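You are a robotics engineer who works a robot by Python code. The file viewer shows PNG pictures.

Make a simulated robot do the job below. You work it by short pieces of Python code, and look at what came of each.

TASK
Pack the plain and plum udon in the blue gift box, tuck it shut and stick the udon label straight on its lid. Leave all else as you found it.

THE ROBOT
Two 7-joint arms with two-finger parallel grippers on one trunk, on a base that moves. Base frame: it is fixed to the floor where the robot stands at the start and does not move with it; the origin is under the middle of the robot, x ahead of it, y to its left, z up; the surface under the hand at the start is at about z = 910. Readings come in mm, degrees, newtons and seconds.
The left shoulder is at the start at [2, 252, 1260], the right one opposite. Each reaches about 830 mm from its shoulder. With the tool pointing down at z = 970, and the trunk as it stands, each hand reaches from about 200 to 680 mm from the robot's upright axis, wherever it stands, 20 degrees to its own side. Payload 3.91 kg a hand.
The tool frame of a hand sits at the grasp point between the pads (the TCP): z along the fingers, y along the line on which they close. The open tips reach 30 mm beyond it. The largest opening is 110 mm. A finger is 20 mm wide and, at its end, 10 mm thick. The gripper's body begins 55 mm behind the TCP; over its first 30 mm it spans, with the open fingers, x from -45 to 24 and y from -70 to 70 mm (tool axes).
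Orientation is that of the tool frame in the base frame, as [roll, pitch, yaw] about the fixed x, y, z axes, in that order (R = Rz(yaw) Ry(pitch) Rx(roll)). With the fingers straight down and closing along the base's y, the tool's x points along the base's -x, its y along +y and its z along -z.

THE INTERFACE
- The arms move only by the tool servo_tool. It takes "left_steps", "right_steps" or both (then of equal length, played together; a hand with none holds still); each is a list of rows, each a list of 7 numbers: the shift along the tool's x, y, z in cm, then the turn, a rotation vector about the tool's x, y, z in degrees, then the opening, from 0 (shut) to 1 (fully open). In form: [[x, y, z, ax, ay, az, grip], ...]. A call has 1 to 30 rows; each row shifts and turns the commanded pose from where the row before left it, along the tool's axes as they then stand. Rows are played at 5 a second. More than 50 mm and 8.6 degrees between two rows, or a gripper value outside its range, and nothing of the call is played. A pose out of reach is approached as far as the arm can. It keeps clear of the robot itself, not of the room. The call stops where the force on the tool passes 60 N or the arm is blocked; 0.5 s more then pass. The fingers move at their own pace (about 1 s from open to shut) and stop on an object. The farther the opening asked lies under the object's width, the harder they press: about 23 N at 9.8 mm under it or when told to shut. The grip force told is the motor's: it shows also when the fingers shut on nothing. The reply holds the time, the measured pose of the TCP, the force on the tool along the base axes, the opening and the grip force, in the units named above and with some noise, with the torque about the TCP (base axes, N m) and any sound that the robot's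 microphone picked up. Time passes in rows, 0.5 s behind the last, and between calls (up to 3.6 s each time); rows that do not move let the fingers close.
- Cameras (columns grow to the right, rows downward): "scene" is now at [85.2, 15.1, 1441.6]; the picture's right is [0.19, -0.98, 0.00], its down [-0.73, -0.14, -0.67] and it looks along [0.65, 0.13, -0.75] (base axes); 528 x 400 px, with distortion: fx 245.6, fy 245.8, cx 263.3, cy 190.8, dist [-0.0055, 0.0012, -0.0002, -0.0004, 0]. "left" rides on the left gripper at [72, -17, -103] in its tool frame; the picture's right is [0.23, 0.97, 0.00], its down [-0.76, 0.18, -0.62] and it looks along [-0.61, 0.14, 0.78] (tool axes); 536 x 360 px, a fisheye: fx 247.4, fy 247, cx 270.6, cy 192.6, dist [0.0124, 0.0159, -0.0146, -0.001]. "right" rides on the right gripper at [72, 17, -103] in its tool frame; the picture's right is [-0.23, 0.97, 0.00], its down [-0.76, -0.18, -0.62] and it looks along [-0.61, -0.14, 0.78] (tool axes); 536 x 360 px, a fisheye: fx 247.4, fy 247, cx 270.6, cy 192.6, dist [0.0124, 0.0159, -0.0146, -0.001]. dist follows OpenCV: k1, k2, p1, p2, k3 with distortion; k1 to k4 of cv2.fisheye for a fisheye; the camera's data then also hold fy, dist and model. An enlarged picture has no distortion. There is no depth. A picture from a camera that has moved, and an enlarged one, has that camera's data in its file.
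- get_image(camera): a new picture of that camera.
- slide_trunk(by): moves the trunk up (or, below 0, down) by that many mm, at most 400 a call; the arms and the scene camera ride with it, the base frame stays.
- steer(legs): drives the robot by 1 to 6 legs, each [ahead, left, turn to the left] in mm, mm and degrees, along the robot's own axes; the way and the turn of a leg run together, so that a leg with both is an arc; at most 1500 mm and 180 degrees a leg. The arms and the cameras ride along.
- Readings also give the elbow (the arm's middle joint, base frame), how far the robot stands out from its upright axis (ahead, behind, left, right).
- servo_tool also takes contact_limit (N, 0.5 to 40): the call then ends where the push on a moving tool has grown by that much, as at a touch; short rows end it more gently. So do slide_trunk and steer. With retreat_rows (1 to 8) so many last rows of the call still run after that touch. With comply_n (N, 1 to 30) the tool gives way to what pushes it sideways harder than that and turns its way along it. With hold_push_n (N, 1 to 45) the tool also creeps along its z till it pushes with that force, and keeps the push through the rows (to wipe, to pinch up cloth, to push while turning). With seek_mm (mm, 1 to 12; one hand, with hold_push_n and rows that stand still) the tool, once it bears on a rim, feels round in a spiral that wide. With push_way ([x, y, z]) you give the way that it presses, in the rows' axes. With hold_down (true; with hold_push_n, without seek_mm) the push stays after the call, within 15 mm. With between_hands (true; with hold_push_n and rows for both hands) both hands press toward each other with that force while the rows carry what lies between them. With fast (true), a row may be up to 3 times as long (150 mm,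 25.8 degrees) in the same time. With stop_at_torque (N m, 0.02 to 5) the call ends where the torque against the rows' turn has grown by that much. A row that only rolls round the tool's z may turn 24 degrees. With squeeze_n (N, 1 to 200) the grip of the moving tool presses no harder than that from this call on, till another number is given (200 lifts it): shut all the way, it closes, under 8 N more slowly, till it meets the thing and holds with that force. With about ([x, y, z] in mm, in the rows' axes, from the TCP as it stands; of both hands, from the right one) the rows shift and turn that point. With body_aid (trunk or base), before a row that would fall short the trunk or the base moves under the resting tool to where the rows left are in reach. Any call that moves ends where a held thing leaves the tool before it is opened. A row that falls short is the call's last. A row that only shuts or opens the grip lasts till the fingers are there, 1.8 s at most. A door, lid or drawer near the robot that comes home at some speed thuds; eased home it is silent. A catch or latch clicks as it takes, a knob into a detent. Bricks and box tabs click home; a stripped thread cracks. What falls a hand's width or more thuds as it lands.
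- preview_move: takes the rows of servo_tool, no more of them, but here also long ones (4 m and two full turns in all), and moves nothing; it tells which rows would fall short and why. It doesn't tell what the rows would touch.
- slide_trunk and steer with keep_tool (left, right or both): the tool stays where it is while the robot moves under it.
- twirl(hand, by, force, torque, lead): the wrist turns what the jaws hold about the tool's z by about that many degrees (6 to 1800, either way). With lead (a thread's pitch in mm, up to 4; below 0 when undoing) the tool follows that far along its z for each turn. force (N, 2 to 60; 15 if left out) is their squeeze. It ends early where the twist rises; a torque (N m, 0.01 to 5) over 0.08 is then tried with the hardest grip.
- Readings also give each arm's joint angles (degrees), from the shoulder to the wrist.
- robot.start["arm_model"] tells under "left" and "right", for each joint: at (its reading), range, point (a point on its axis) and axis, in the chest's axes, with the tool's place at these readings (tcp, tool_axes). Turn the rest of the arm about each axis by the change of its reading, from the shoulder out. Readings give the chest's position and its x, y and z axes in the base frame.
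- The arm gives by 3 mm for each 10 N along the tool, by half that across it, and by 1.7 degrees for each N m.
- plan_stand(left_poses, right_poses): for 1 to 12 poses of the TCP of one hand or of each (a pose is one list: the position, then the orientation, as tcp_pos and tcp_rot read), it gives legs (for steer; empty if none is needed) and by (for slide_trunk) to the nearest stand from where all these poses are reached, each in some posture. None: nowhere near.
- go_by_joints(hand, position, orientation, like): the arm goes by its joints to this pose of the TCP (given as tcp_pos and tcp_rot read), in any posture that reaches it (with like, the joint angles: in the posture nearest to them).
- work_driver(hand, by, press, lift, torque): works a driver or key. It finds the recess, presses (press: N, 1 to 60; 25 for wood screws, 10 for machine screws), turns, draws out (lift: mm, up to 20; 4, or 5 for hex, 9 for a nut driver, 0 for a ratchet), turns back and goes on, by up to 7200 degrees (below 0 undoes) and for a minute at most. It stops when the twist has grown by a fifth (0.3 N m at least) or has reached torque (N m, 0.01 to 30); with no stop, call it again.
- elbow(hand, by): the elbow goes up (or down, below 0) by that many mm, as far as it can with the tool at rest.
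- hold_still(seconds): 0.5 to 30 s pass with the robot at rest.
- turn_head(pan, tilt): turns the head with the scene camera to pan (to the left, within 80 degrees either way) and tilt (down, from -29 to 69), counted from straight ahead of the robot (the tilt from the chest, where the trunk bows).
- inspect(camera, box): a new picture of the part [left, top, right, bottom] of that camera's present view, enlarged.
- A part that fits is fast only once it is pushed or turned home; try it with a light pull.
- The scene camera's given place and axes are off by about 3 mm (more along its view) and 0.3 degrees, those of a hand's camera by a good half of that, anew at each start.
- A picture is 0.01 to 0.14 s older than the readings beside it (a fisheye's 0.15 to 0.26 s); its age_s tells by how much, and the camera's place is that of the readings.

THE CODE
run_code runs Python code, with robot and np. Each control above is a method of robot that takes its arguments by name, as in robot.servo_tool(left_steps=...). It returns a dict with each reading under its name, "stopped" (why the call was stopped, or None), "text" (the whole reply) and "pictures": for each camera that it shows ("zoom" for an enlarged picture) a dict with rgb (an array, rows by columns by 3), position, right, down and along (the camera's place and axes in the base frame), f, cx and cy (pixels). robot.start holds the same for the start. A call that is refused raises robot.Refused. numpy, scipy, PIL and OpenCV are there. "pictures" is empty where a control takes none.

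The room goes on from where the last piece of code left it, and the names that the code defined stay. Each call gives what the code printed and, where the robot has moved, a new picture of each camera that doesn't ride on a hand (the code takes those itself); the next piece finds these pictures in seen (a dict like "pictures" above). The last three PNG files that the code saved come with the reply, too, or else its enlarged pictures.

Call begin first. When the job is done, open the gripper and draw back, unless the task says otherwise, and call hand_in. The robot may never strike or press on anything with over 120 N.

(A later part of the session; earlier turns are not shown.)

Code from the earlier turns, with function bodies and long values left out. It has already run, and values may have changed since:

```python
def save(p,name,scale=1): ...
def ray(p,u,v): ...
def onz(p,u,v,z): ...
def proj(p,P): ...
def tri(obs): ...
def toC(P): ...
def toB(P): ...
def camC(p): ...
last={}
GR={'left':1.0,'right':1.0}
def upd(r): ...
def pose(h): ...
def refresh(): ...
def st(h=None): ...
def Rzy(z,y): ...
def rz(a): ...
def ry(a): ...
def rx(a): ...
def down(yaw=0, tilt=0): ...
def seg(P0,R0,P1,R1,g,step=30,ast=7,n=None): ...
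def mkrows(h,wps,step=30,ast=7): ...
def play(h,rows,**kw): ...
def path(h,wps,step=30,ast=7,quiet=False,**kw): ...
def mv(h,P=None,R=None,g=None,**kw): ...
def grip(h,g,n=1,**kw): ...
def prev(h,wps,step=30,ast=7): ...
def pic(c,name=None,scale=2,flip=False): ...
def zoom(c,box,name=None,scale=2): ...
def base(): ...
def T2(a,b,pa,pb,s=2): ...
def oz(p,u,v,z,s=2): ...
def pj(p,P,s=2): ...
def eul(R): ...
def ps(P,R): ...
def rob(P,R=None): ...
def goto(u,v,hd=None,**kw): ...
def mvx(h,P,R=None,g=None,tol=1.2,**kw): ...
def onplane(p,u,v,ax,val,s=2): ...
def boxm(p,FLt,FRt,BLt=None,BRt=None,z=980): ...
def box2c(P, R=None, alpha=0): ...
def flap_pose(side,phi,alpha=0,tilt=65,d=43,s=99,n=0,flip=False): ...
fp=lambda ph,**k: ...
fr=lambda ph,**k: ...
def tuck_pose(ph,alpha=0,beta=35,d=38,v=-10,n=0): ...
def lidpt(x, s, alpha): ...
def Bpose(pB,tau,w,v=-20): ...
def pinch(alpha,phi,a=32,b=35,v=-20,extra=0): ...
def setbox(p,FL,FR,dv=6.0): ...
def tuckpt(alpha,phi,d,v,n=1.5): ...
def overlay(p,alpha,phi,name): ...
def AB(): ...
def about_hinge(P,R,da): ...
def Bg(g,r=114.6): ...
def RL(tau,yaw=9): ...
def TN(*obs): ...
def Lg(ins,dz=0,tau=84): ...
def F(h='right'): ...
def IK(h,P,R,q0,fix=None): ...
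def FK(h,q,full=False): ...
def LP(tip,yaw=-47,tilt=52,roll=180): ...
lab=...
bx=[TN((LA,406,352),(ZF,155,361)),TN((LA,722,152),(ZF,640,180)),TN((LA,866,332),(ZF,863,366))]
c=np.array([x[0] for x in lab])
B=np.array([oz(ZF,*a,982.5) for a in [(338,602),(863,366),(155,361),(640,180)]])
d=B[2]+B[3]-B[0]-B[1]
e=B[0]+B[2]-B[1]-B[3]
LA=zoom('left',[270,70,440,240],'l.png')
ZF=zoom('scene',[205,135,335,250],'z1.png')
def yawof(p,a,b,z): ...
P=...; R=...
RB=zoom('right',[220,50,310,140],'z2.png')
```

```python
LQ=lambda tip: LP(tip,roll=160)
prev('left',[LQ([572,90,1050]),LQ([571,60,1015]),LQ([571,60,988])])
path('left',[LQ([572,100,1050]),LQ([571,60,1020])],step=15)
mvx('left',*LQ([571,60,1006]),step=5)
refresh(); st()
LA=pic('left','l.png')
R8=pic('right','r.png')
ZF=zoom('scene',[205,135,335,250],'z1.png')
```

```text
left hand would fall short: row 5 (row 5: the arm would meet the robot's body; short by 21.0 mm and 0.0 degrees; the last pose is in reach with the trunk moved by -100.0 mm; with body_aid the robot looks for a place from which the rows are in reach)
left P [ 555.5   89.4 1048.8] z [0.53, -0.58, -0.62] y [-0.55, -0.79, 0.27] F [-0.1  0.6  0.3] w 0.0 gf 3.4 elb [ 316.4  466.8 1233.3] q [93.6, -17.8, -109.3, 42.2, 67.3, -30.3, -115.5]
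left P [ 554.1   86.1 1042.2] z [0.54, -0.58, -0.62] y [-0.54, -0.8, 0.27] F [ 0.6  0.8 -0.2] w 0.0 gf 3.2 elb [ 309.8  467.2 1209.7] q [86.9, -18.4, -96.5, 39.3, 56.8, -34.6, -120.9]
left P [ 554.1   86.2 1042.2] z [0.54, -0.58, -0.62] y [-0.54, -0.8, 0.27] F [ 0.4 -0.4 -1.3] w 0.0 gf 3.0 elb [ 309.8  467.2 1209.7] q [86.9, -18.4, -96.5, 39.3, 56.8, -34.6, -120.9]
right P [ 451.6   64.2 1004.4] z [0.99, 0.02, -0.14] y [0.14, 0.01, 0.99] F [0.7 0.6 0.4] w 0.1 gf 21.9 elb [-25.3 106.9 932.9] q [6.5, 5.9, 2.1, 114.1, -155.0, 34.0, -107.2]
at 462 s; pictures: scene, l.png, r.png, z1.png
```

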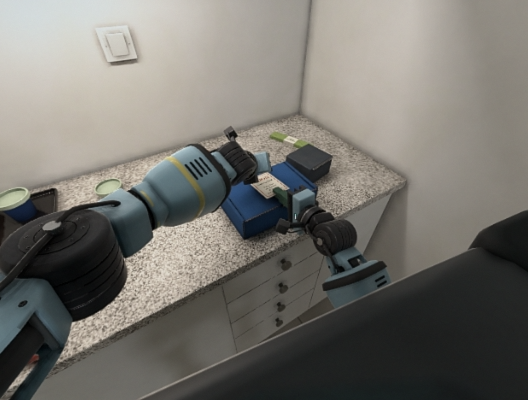

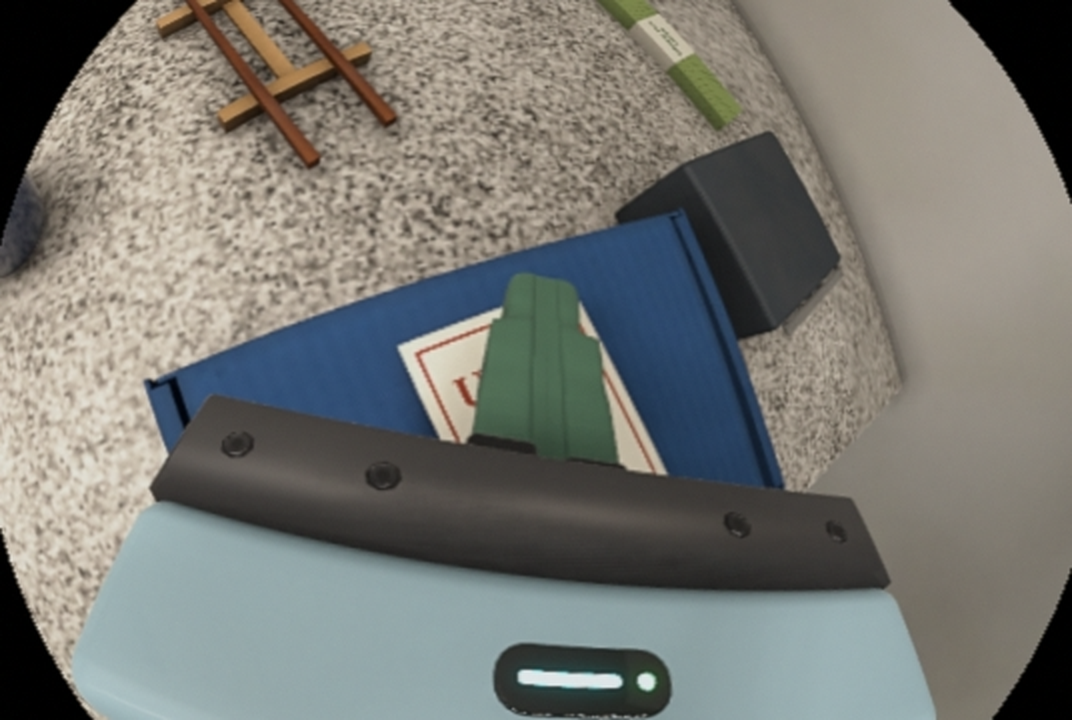

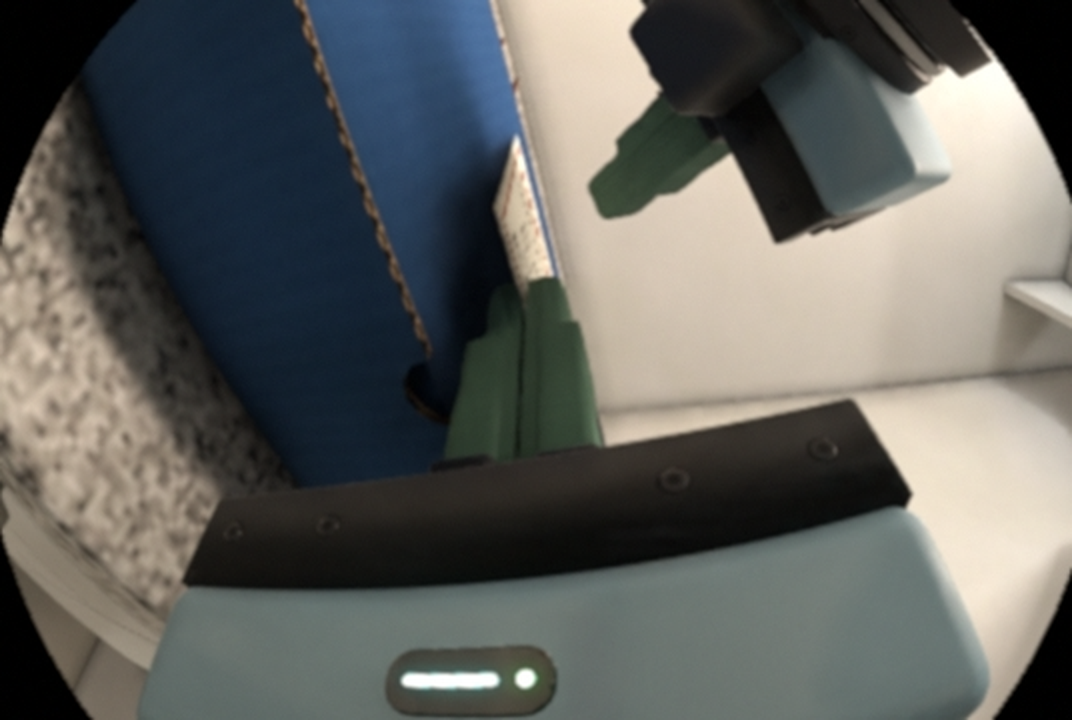

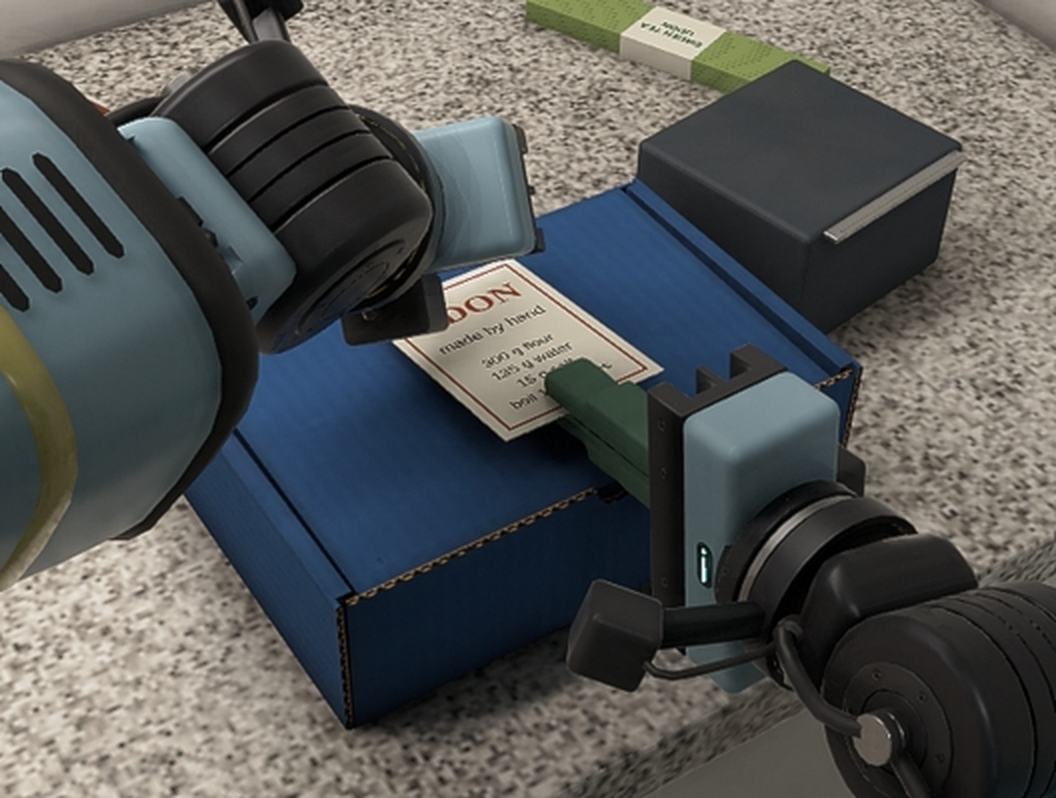

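```python
print(robot.preview_move(left_steps=[[0,0,0,0,0,0,0]])['text'])
for nm,kw,tip in [('roll180',dict(roll=180),[571,62,990]),('v85',dict(roll=160),[571,85,990]),('v85r180',dict(roll=180),[571,85,990]),('yaw-35',dict(roll=160,yaw=-35),[571,62,990]),('yaw-60',dict(roll=160,yaw=-60),[571,70,990]),('tilt62',dict(roll=170,tilt=62),[571,65,990]),('tilt62y55',dict(roll=180,tilt=62,yaw=-55),[571,65,990])]:
    print(nm); prev('left',[LP(np.array(tip)+[0,0,35],**kw),LP(tip,**kw)],step=10)
```

```text
every row is in reach
roll180
left hand would fall short: row 1, 2, 3, 4, 5, 6, 7 (row 1: the arm would meet the robot's body; short by 2.0 mm and 7.0 degrees; the last pose is in reach with the trunk moved by -50.0 mm; with body_aid the robot looks for a place from which the rows are in reach)
v85
every row is in reach
v85r180
every row is in reach
yaw-35
left hand would fall short: row 1, 2, 3, 4, 5, 6 (row 1: the arm would meet the robot's body; short by 5.0 mm and 6.0 degrees; the last pose is in reach with the trunk moved by -100.0 mm; with body_aid the robot looks for a place from which the rows are in reach)
yaw-60
left hand would fall short: row 6 (row 6: the arm would meet the robot's body; short by 8.0 mm and 0.0 degrees; the last pose is in reach with the trunk moved by -50.0 mm; with body_aid the robot looks for a place from which the rows are in reach)
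tilt62
every row is in reach
tilt62y55
every row is in reach
at 462 s; pictures: scene
```

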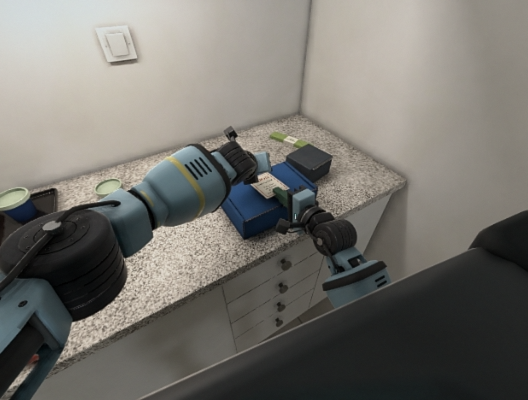

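```python
LQ=lambda tip: LP(tip,roll=165,tilt=56)
prev('left',[LQ([571,75,1025]),LQ([571,75,985])],step=10)
mvx('left',*LQ([571,75,1025]),step=8)
mv('left',*LQ([571,75,1005]),step=5,contact_limit=3)
if not last['stopped']: mv('left',*LQ([571,75,988]),step=1.5,contact_limit=2.5)
refresh(); st()
R8=pic('right','r.png')
ZF=zoom('scene',[205,135,335,250],'z1.png')
```

```text
every row is in reach
left P [ 554.8   93.6 1042.5] z [0.57, -0.61, -0.56] y [-0.61, -0.77, 0.22] F [0.9 0.6 0.7] w 0.0 gf 3.4 elb [ 322.9  485.5 1202.5] q [86.1, -14.3, -96.8, 46.5, 46.6, -32.9, -116.4]
left P [ 554.2   93.5 1020.6] z [0.57, -0.61, -0.56] y [-0.61, -0.77, 0.22] F [0.1 0.6 0.3] w 0.0 gf 4.0 elb [ 318.5  481.1 1190. ] q [83.8, -15.2, -97.5, 44.1, 44.9, -31.1, -115.9]
left P [ 553.9   92.6 1017.4] z [0.56, -0.61, -0.56] y [-0.61, -0.76, 0.21] F [-0.4  0.7 -0.1] w 0.0 gf 3.4 elb [ 314.8  478.2 1188.3] q [83.5, -15.5, -97.6, 43.4, 45.1, -30.6, -116.8]
STOPPED: stopped in row 8 (left hand): the force on the tool changed by as much as was asked; the commanded pose now lies on the row's line, as far along as the tool got
left P [ 552.4   92.1 1021.6] z [0.56, -0.61, -0.56] y [-0.61, -0.76, 0.21] F [-0.5  0.6  0.4] w 0.0 gf 3.6 elb [ 319.2  481.1 1189.8] q [83.9, -15.3, -97.4, 44.0, 45.4, -31.0, -116.8]
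right P [ 451.6   64.2 1004.6] z [0.99, 0.02, -0.14] y [0.14, 0.01, 0.99] F [-0.2  0.6  0.5] w 0.1 gf 21.9 elb [-25.3 106.9 932.9] q [6.5, 5.9, 2.1, 114.0, -155.0, 33.9, -107.2]
at 467 s; pictures: scene, r.png, z1.png
```

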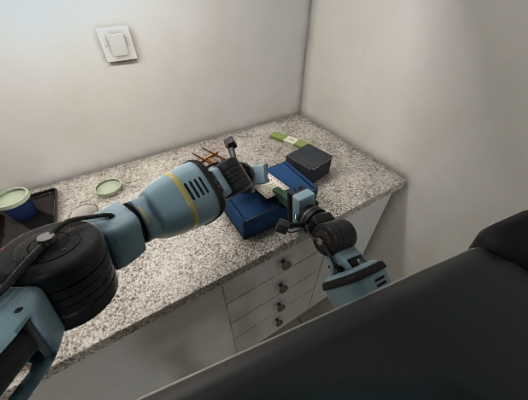

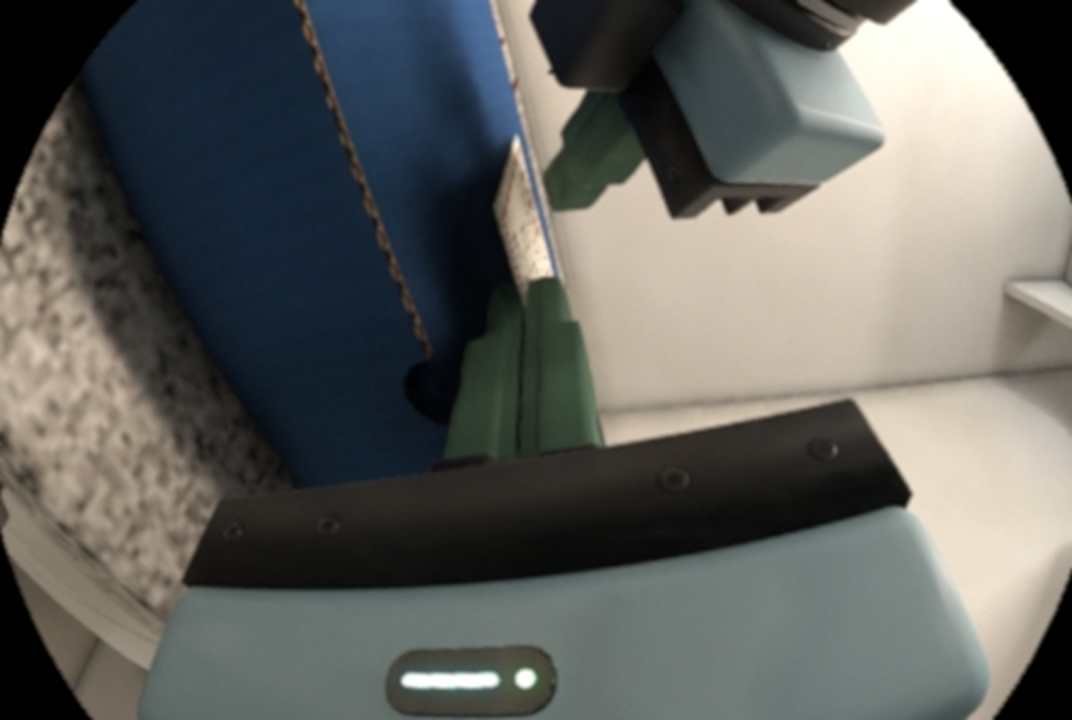

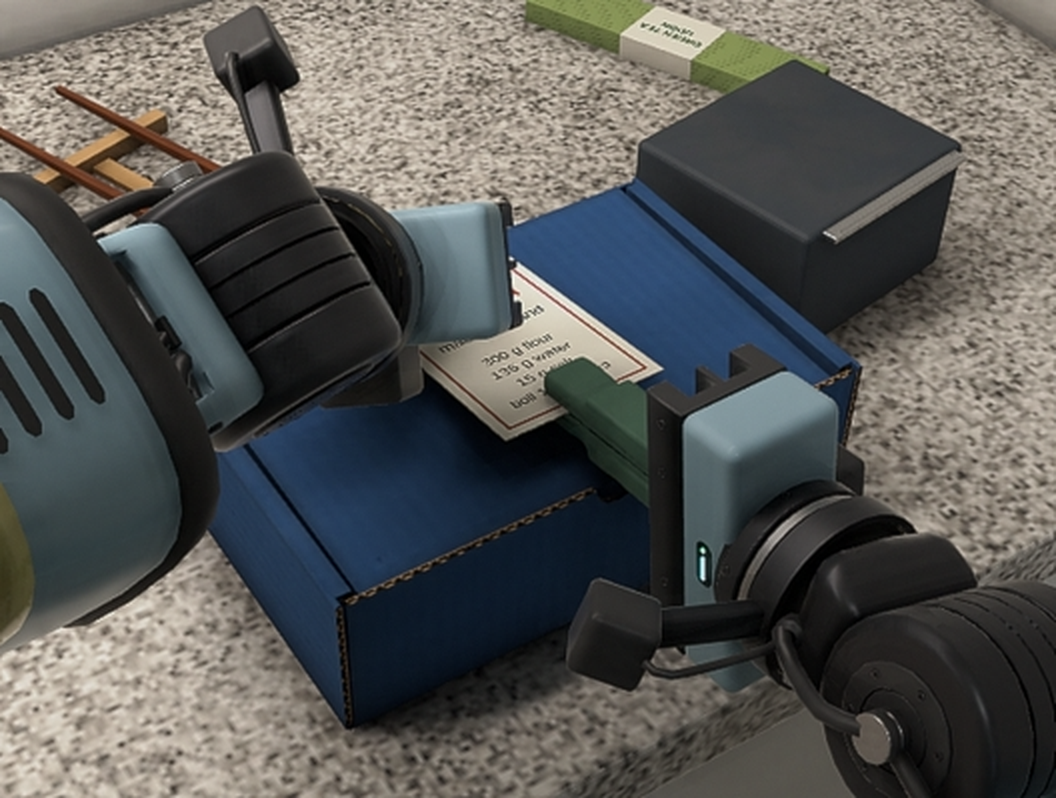

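```python
def nudge(h,d,g=None,n=3,**kw):
    P,R=pose(h); g=GR[h] if g is None else g
    return play(h,[[*[float(x) for x in R.T@np.array(d,float)/10],0,0,0,g]]+[[0,0,0,0,0,0,g]]*n,**kw)
for i in range(10):
    nudge('left',[0,0,-3 if i==0 else -1.3]); print(pose('left')[0],F('left'),F('right'))
    if F('left')[2]>1.8: break
R8=zoom('right',[215,40,335,160],'r.png')
```

```text
[ 554.5   90.5 1018.5] [-0.7 -1.   0.2] [-0.7 -0.  -0.5]
[ 553.7   92.4 1015.9] [ 0.3 -0.1 -0.2] [-1.1  0.   0.8]
[ 555.1   91.6 1015.2] [ 0.7 -0.4  0.2] [ 0.7 -0.4  0.1]
[ 553.7   91.7 1014.8] [ 0.4 -0.3  0.9] [ 0.4  0.  -0.9]
[ 553.3   93.3 1013.1] [-0.2  1.   0.7] [-0.9  0.1 -0.5]
[ 553.9   92.5 1012. ] [ 0.6 -0.4  1.5] [ 0.1 -0.  -1. ]
[ 553.8   92.6 1011.7] [0.9 1.1 5.4] [ 0.1 -1.4 -0.8]
at 473 s; pictures: scene, r.png
```

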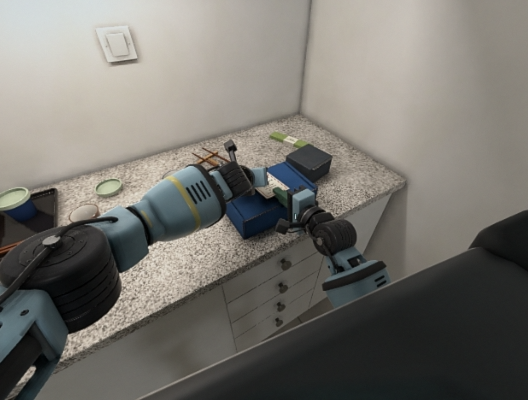

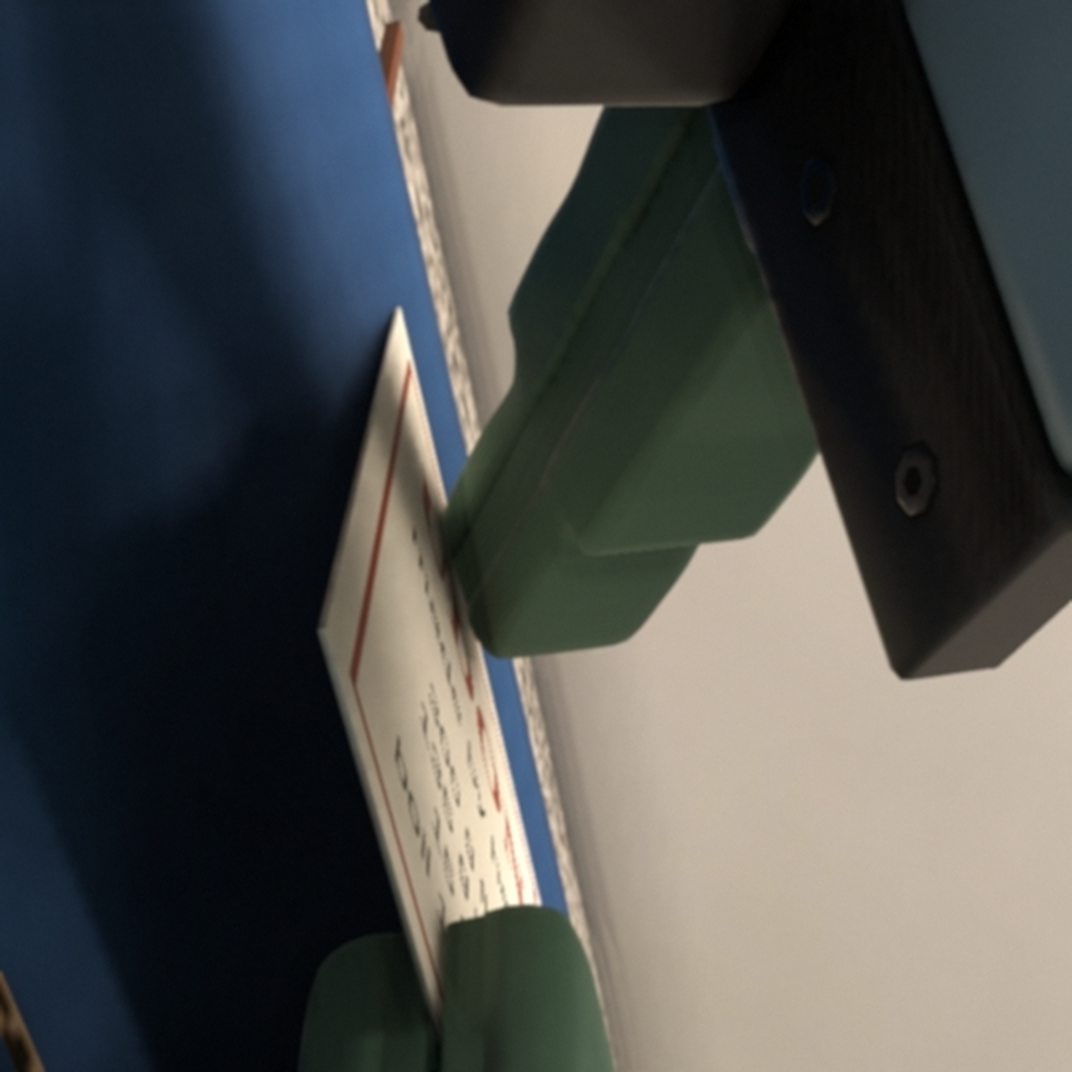

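```python
nudge('right',[0,0,1.5],g=0.055,n=4); st()
R8=zoom('right',[215,40,335,160],'r.png')
P,R=pose('right')
mv('right',P-30*R[:,2],R,step=4)
refresh(); st()
R9=pic('right','r2.png')
ZF=zoom('scene',[205,135,335,250],'z1.png')
```

```text
left P [ 554.2   92.4 1012.1] z [0.56, -0.61, -0.56] y [-0.61, -0.76, 0.21] F [1.8 1.3 4.4] w 0.0 gf 3.3 elb [ 313.3  476.3 1186.6] q [82.9, -15.8, -97.7, 42.6, 44.3, -29.8, -116.5]
right P [ 451.4   64.1 1011.7] z [0.99, 0.02, -0.13] y [0.13, 0.01, 0.99] F [-1.  -0.2 -0.7] w 6.2 gf 0.2 elb [-21.9 111.8 930.9] q [6.9, 5.7, 2.2, 114.9, -155.5, 34.9, -106.9]
right P [ 422.1   63.3 1016.1] z [0.99, 0.02, -0.13] y [0.13, 0.01, 0.99] F [-0.8  0.3 -0.1] w 6.1 gf 0.0 elb [-49.8 111.7 932. ] q [2.2, 6.6, 3.3, 120.6, -154.9, 35.7, -106.1]
left P [ 553.5   93.2 1010.2] z [0.56, -0.61, -0.56] y [-0.61, -0.76, 0.21] F [ 0.1 -0.7  1.8] w 0.0 gf 3.3 elb [ 312.9  477.5 1182.8] q [82.8, -15.8, -97.8, 42.5, 44.7, -29.9, -116.8]
right P [ 422.2   63.4 1016. ] z [0.99, 0.02, -0.13] y [0.13, 0.01, 0.99] F [-0.9 -0.6 -0.7] w 6.1 gf 0.0 elb [-49.8 111.7 932. ] q [2.2, 6.6, 3.3, 120.5, -154.9, 35.7, -106.2]
at 478 s; pictures: scene, r.png, r2.png, z1.png
```

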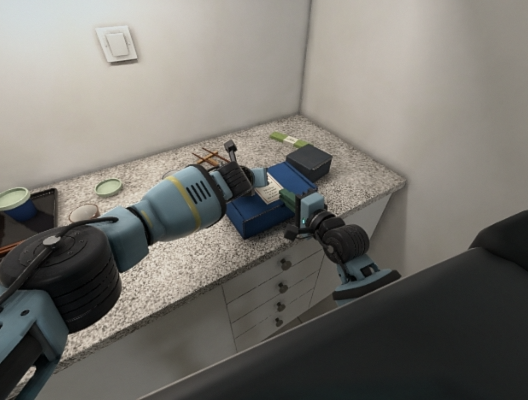

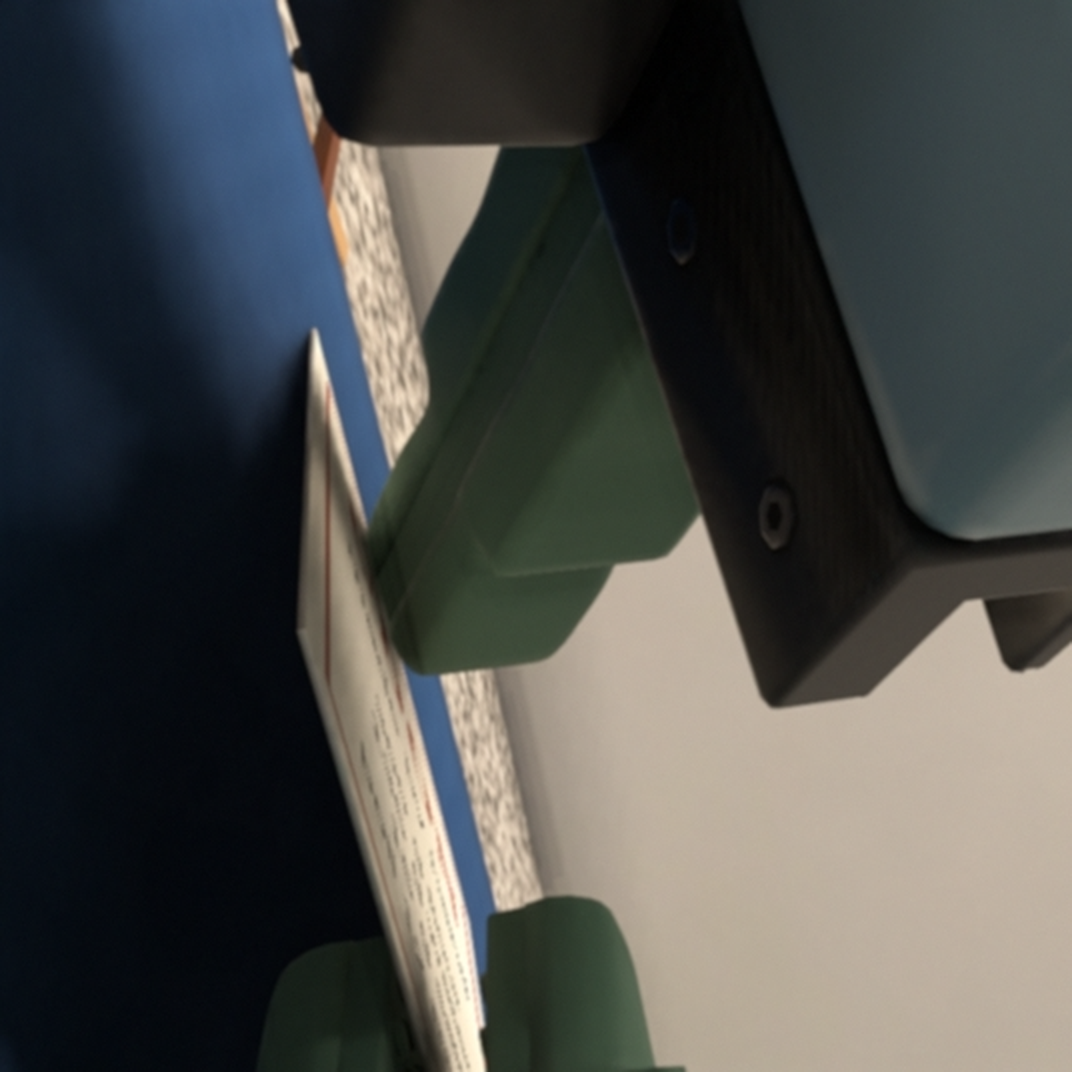

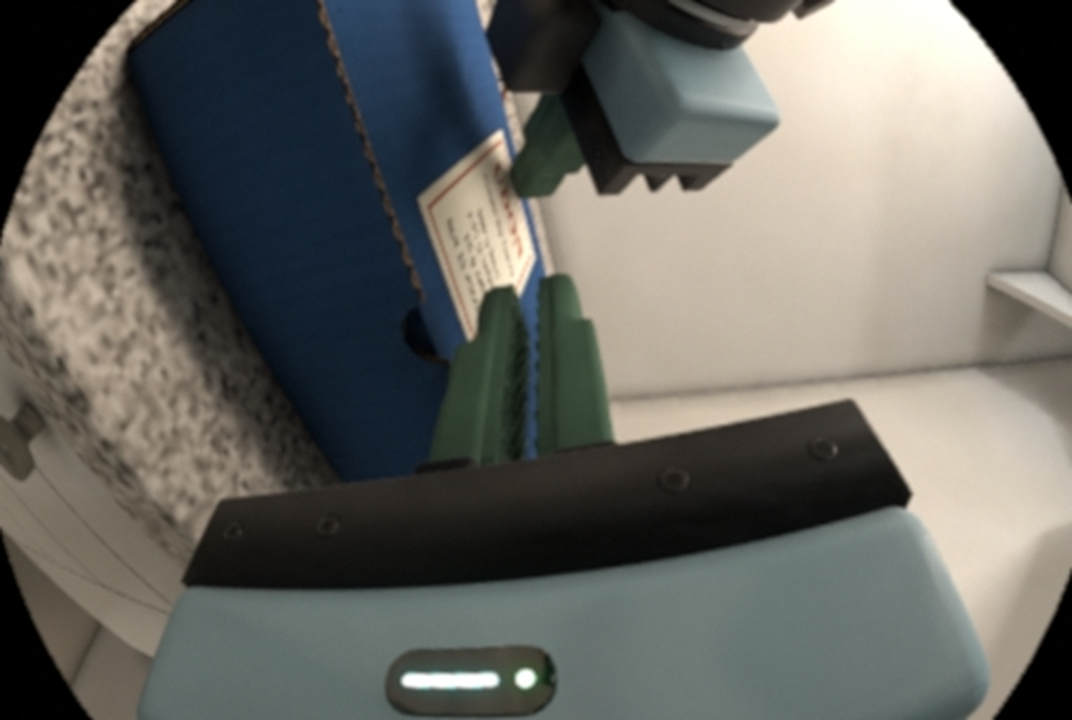

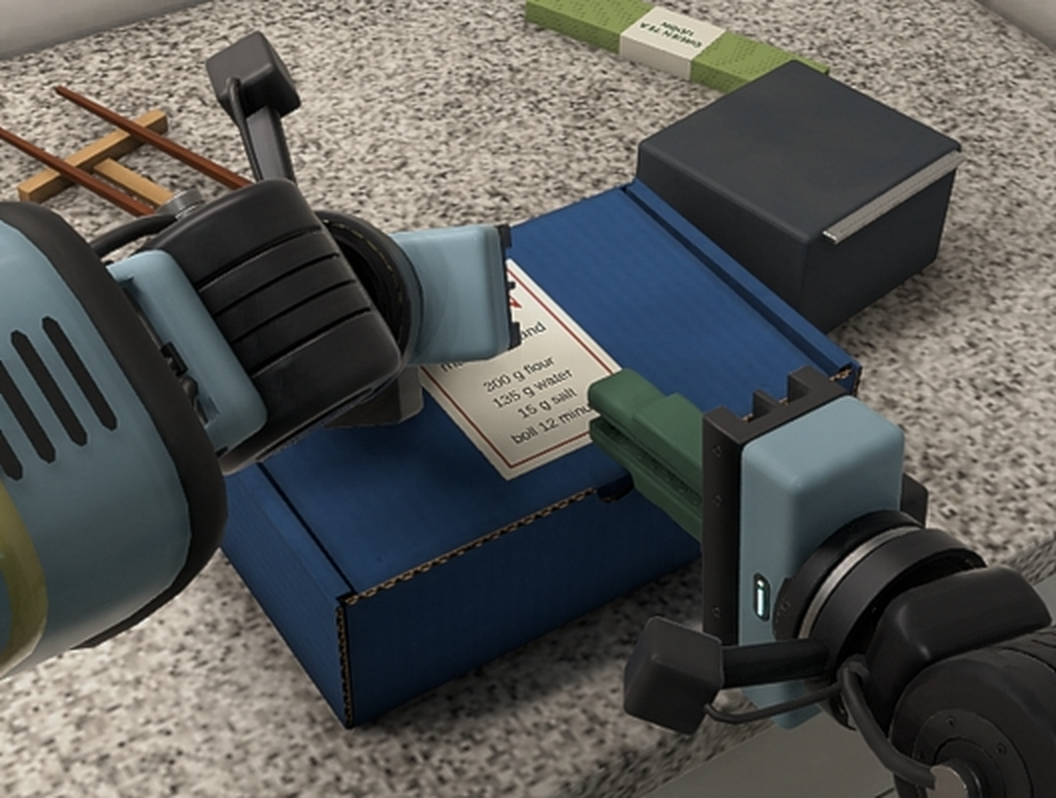

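```python
P,R=pose('left')
path('left',[(P+[0,0,20],R),LP([550,190,1090])],step=12)
P,R=pose('right')
mv('right',[400,20,1070],RL(78,0),step=15)
refresh()
LA=pic('left','l.png')
ZF=zoom('scene',[205,135,335,250],'z1.png')
```

```text
left P [ 533.4  207.5 1109.2] z [0.54, -0.58, -0.61] y [-0.73, -0.68, 0.0] F [ 0.1 -0.7 -0.6] w 0.0 gf 3.4 elb [ 368.3  615.3 1266.8] q [97.8, 9.5, -98.4, 83.9, 50.0, -44.7, -122.2]
right P [ 399.9   20.1 1069.7] z [0.98, 0.0, -0.21] y [0.21, -0.0, 0.98] F [-0.7 -0.  -0.6] w 6.1 gf 0.1 elb [-32.6  72.5 934.4] q [5.5, 11.9, 10.1, 129.0, -152.4, 52.0, -99.6]
at 483 s; pictures: scene, l.png, z1.png
```

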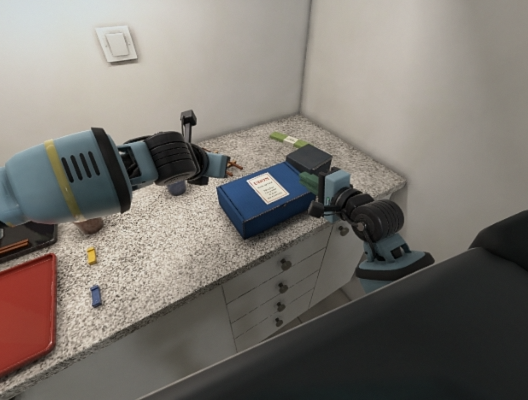

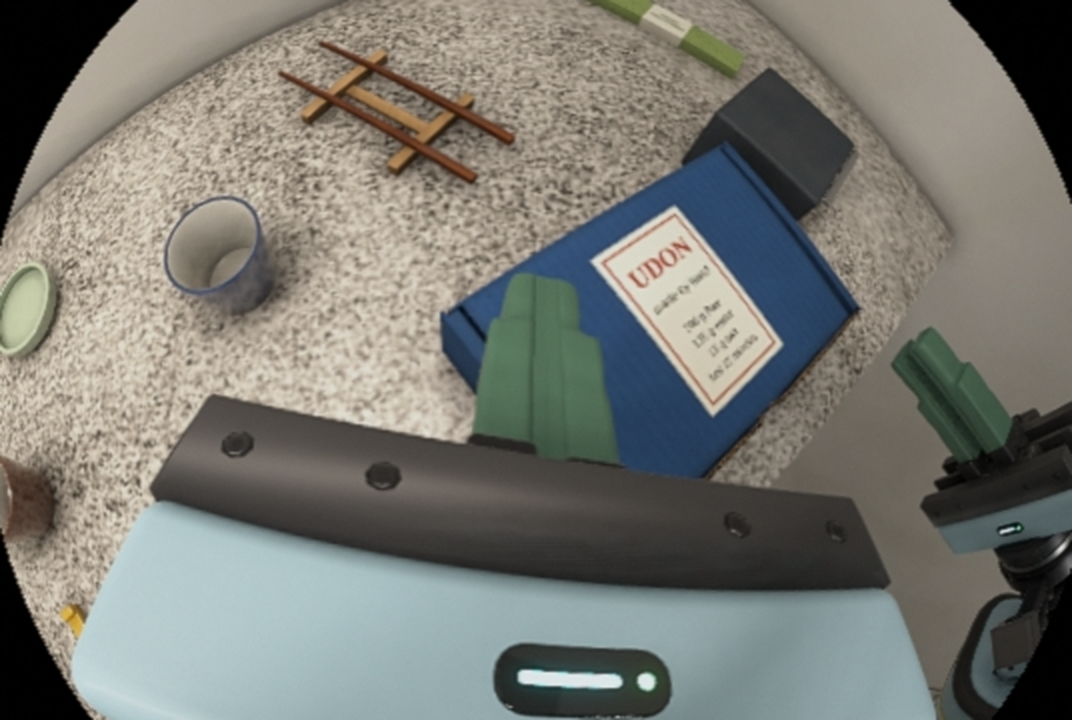

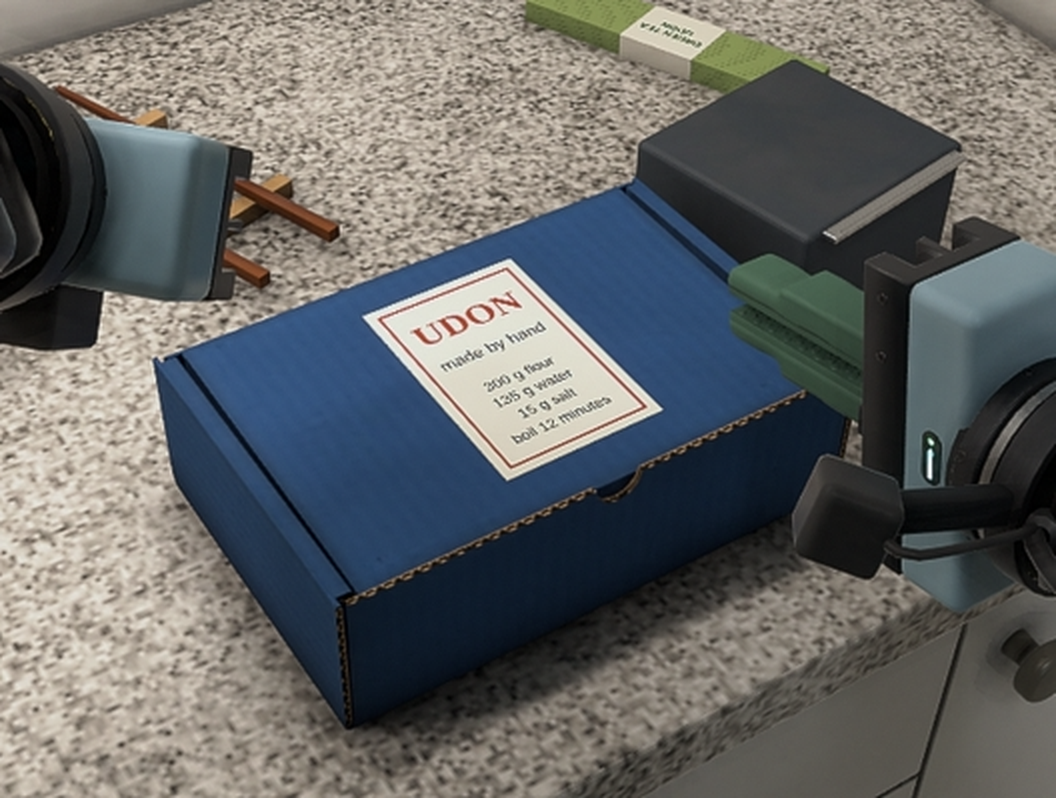

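```python
def labm(p,pts,z=983.5):
    c=np.array([oz(p,*a,z) for a in pts]); d=c[2]+c[3]-c[0]-c[1]; e=c[0]+c[2]-c[1]-c[3]
    print(c[:,:2].tolist() and c[:,:2].round(1).tolist(),'yaw',round(np.degrees(np.arctan2(d[1],d[0])),2),round(np.degrees(np.arctan2(-e[0],e[1])),2),'centre',c.mean(0))
labm(ZF,[(507,481),(664,410),(363,316),(511,259)]); labm(ZF,[(338,602),(863,366),(155,361),(640,180)])
labm(LA,[(712,416),(783,344),(590,261),(676,205)])
mv('left',[480,300,1150],down(-47,20)@rz(180),step=25)
goto(55,245,-30,keep_tool='left')
upd(robot.turn_head(pan=10,tilt=45))
```

```text
[[460.3, 100.2], [461.1, 24.5], [577.6, 99.4], [577.9, 23.7]] yaw -0.4 0.42 centre [519.3  62.  983.5]
[[440.4, 185.0], [439.4, -62.1], [597.4, 187.6], [597.4, -61.3]] yaw 0.63 -0.12 centre [518.7  62.3 983.5]
[[464.5, 106.4], [465.1, 31.1], [577.6, 106.0], [578.3, 28.0]] yaw -0.9 0.48 centre [521.4  67.9 983.5]
left P [ 482.1  302.7 1150.4] z [0.23, -0.25, -0.94] y [-0.73, -0.68, 0.0] F [0.2 0.4 0. ] w 0.0 gf 3.2 elb [ 361.9  648.1 1331.7] q [109.2, 14.8, -96.0, 87.0, 91.4, -71.7, -144.2]
left P [ 482.4  299.8 1149.5] z [0.23, -0.25, -0.94] y [-0.74, -0.67, -0.0] F [-0.8 -0.2  0.1] w 0.0 gf 3.4 elb [ 453.   656.1 1309.3] q [118.3, 68.7, -99.8, 136.8, 87.6, -78.7, -128.6]
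right P [ 304.  -247.6 1070.3] z [0.92, -0.34, -0.21] y [0.19, -0.07, 0.98] F [-0.5  0.1 -0.3] w 6.1 gf 0.1 elb [-90.1 -42.  936.6] q [5.5, 11.8, 10.1, 129.1, -152.5, 52.0, -99.5]
base [ 53.2 247.5] hd -30.0 out [498.0, 280.0, 616.0, 398.0] trunk [-516.0, -2.0] chest [  36.2  259.2 1263.9]
at 493 s; pictures: scene
```

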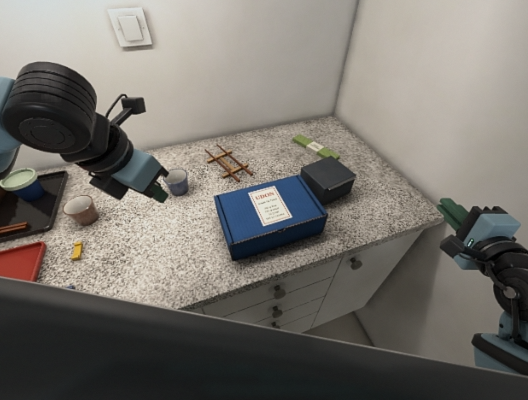

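```python
RV=down(-180)
path('left',[([510,150,1090],RV),([521,64,1040],RV)],step=25)
def press(u,v,f=10):
    mvx('left',[u,v,1024],RV,step=15,quiet=True)
    mv('left',[u,v,1016.5],RV,step=4,quiet=True)
    r=upd(robot.servo_tool(left_steps=[[0]*7]*10,hold_push_n=f))
    print((u,v),pose('left')[0],F('left'),r['stopped'],[l for l in r['text'].split('\n') if l.split(':')[0] not in robot.start and 'allow' not in l])
    P,R=pose('left'); mv('left',[P[0],P[1],1026],RV,step=6,quiet=True)
press(521,64)
ZF=zoom('scene',[205,150,345,270],'z1.png')
```

```text
left P [ 520.5   63.3 1048.7] z [0.01, -0.01, -1.0] y [-0.0, -1.0, 0.01] F [-0.7 -0.8  0.2] w 0.0 gf 3.3 elb [ 498.3  369.8 1289.3] q [102.0, 17.9, -102.5, 80.6, 96.8, -79.9, -88.3]
(521, 64) [ 521.4   62.5 1014.5] [ 0.3  2.8 10.7] None ['left_mean force: [-0.78, 1.59, 9.2]', 'right_mean force: [-0.06, -0.03, -0.3]', 'stops so far: 1']
at 502 s; pictures: scene, z1.png
```

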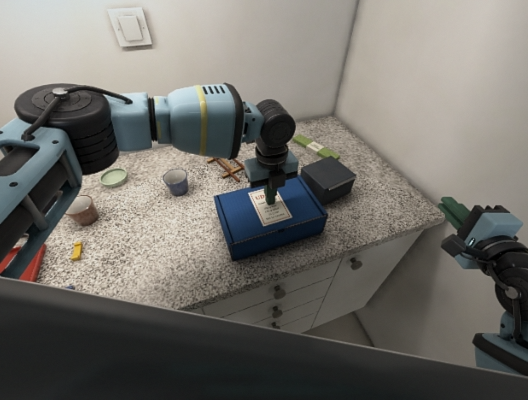

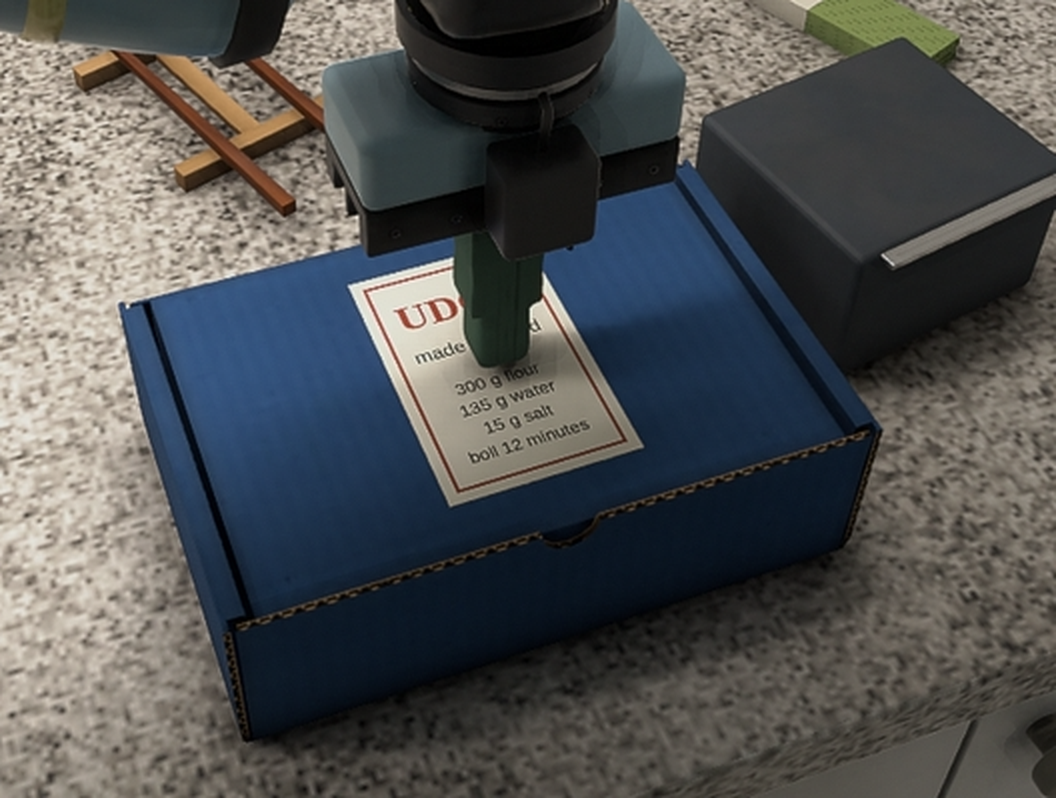

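```python
for u,v in [(498,64),(476,64),(476,87),(498,87),(521,87),(543,87),(564,87),(564,64),(543,64),(564,41),(543,41),(521,41),(498,41),(476,41)]:
    press(u,v)
    if last['stopped']: break
path('left',[([490,60,1080],RV),([560,200,1160],RV)],step=25)
refresh()
LA=pic('left','l.png')
ZF=zoom('scene',[205,150,345,270],'z1.png')
```

```text
(498, 64) [ 498.    62.5 1013.2] [-0.5  2.1 11.5] None ['left_mean force: [-1.18, 1.43, 8.55]', 'right_mean force: [0.04, -0.09, -0.06]', 'stops so far: 1']
(476, 64) [ 476.2   61.5 1012.9] [ 0.2  2.7 10.7] None ['left_mean force: [-0.37, 1.61, 9.07]', 'right_mean force: [0.03, 0.21, 0.03]', 'stops so far: 1']
(476, 87) [ 475.4   86.5 1013.2] [-1.6 -0.5  9.6] None ['left_mean force: [-0.63, 1.23, 9.02]', 'right_mean force: [0.01, 0.12, -0.01]', 'stops so far: 1']
(498, 87) [ 499.2   86.  1013.3] [ 0.1  2.1 10.8] None ['left_mean force: [-0.72, 1.52, 9.19]', 'right_mean force: [0.02, -0.26, 0.11]', 'stops so far: 1']
(521, 87) [ 520.3   85.7 1014.7] [-0.1  2.4  9.9] None ['left_mean force: [-0.34, 1.74, 9.73]', 'right_mean force: [-0.05, 0.04, -0.05]', 'stops so far: 1']
(543, 87) [ 542.1   85.8 1015.2] [-0.8  1.3  9.4] None ['left_mean force: [-1.07, 1.64, 9.56]', 'right_mean force: [0.2, 0.06, -0.02]', 'stops so far: 1']
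(564, 87) [ 563.5   86.2 1016.4] [ 0.4  1.7 10.2] None ['left_mean force: [-0.75, 1.39, 9.18]', 'right_mean force: [0.14, -0.24, -0.11]', 'stops so far: 1']
(564, 64) [ 564.2   65.8 1015.7] [-0.4  2.1 10.3] None ['left_mean force: [-0.81, 1.28, 9.14]', 'right_mean force: [-0.11, -0.17, 0.08]', 'stops so far: 1']
(543, 64) [ 542.4   63.1 1013.7] [-0.5  2.1  9.7] None ['left_mean force: [-0.84, 1.7, 8.84]', 'right_mean force: [-0.04, -0.14, 0.02]', 'stops so far: 1']
(564, 41) [ 563.9   40.3 1014.9] [-0.4  0.9 10.9] None ['left_mean force: [-0.65, 1.27, 9.43]', 'right_mean force: [-0.12, -0.06, 0.19]', 'stops so far: 1']
(543, 41) [ 544.2   40.7 1015. ] [-0.7  2.9  9.9] None ['left_mean force: [-0.79, 1.14, 8.83]', 'right_mean force: [-0.03, 0.2, -0.05]', 'stops so far: 1']
(521, 41) [ 520.7   40.6 1014. ] [-1.2  2.1 10. ] None ['left_mean force: [-0.81, 1.46, 8.97]', 'right_mean force: [-0.12, -0.24, -0.17]', 'stops so far: 1']
(498, 41) [ 498.2   41.4 1012.9] [-0.1  1.3 10.5] None ['left_mean force: [-0.76, 1.24, 8.89]', 'right_mean force: [0.07, 0.05, -0.14]', 'stops so far: 1']
(476, 41) [ 475.7   41.7 1012.1] [ 0.2  2.2 10.1] None ['left_mean force: [-0.4, 1.66, 8.57]', 'right_mean force: [-0.22, 0.1, -0.09]', 'stops so far: 1']
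left P [ 560.5  200.4 1159.5] z [-0.0, 0.0, -1.0] y [0.0, -1.0, -0.0] F [ 0.3  0.3 -0.8] w 0.0 gf 3.6 elb [ 510.8  501.9 1298.1] q [103.3, 40.8, -84.6, 96.0, 96.5, -99.2, -93.9]
at 588 s; pictures: scene, l.png, z1.png
```

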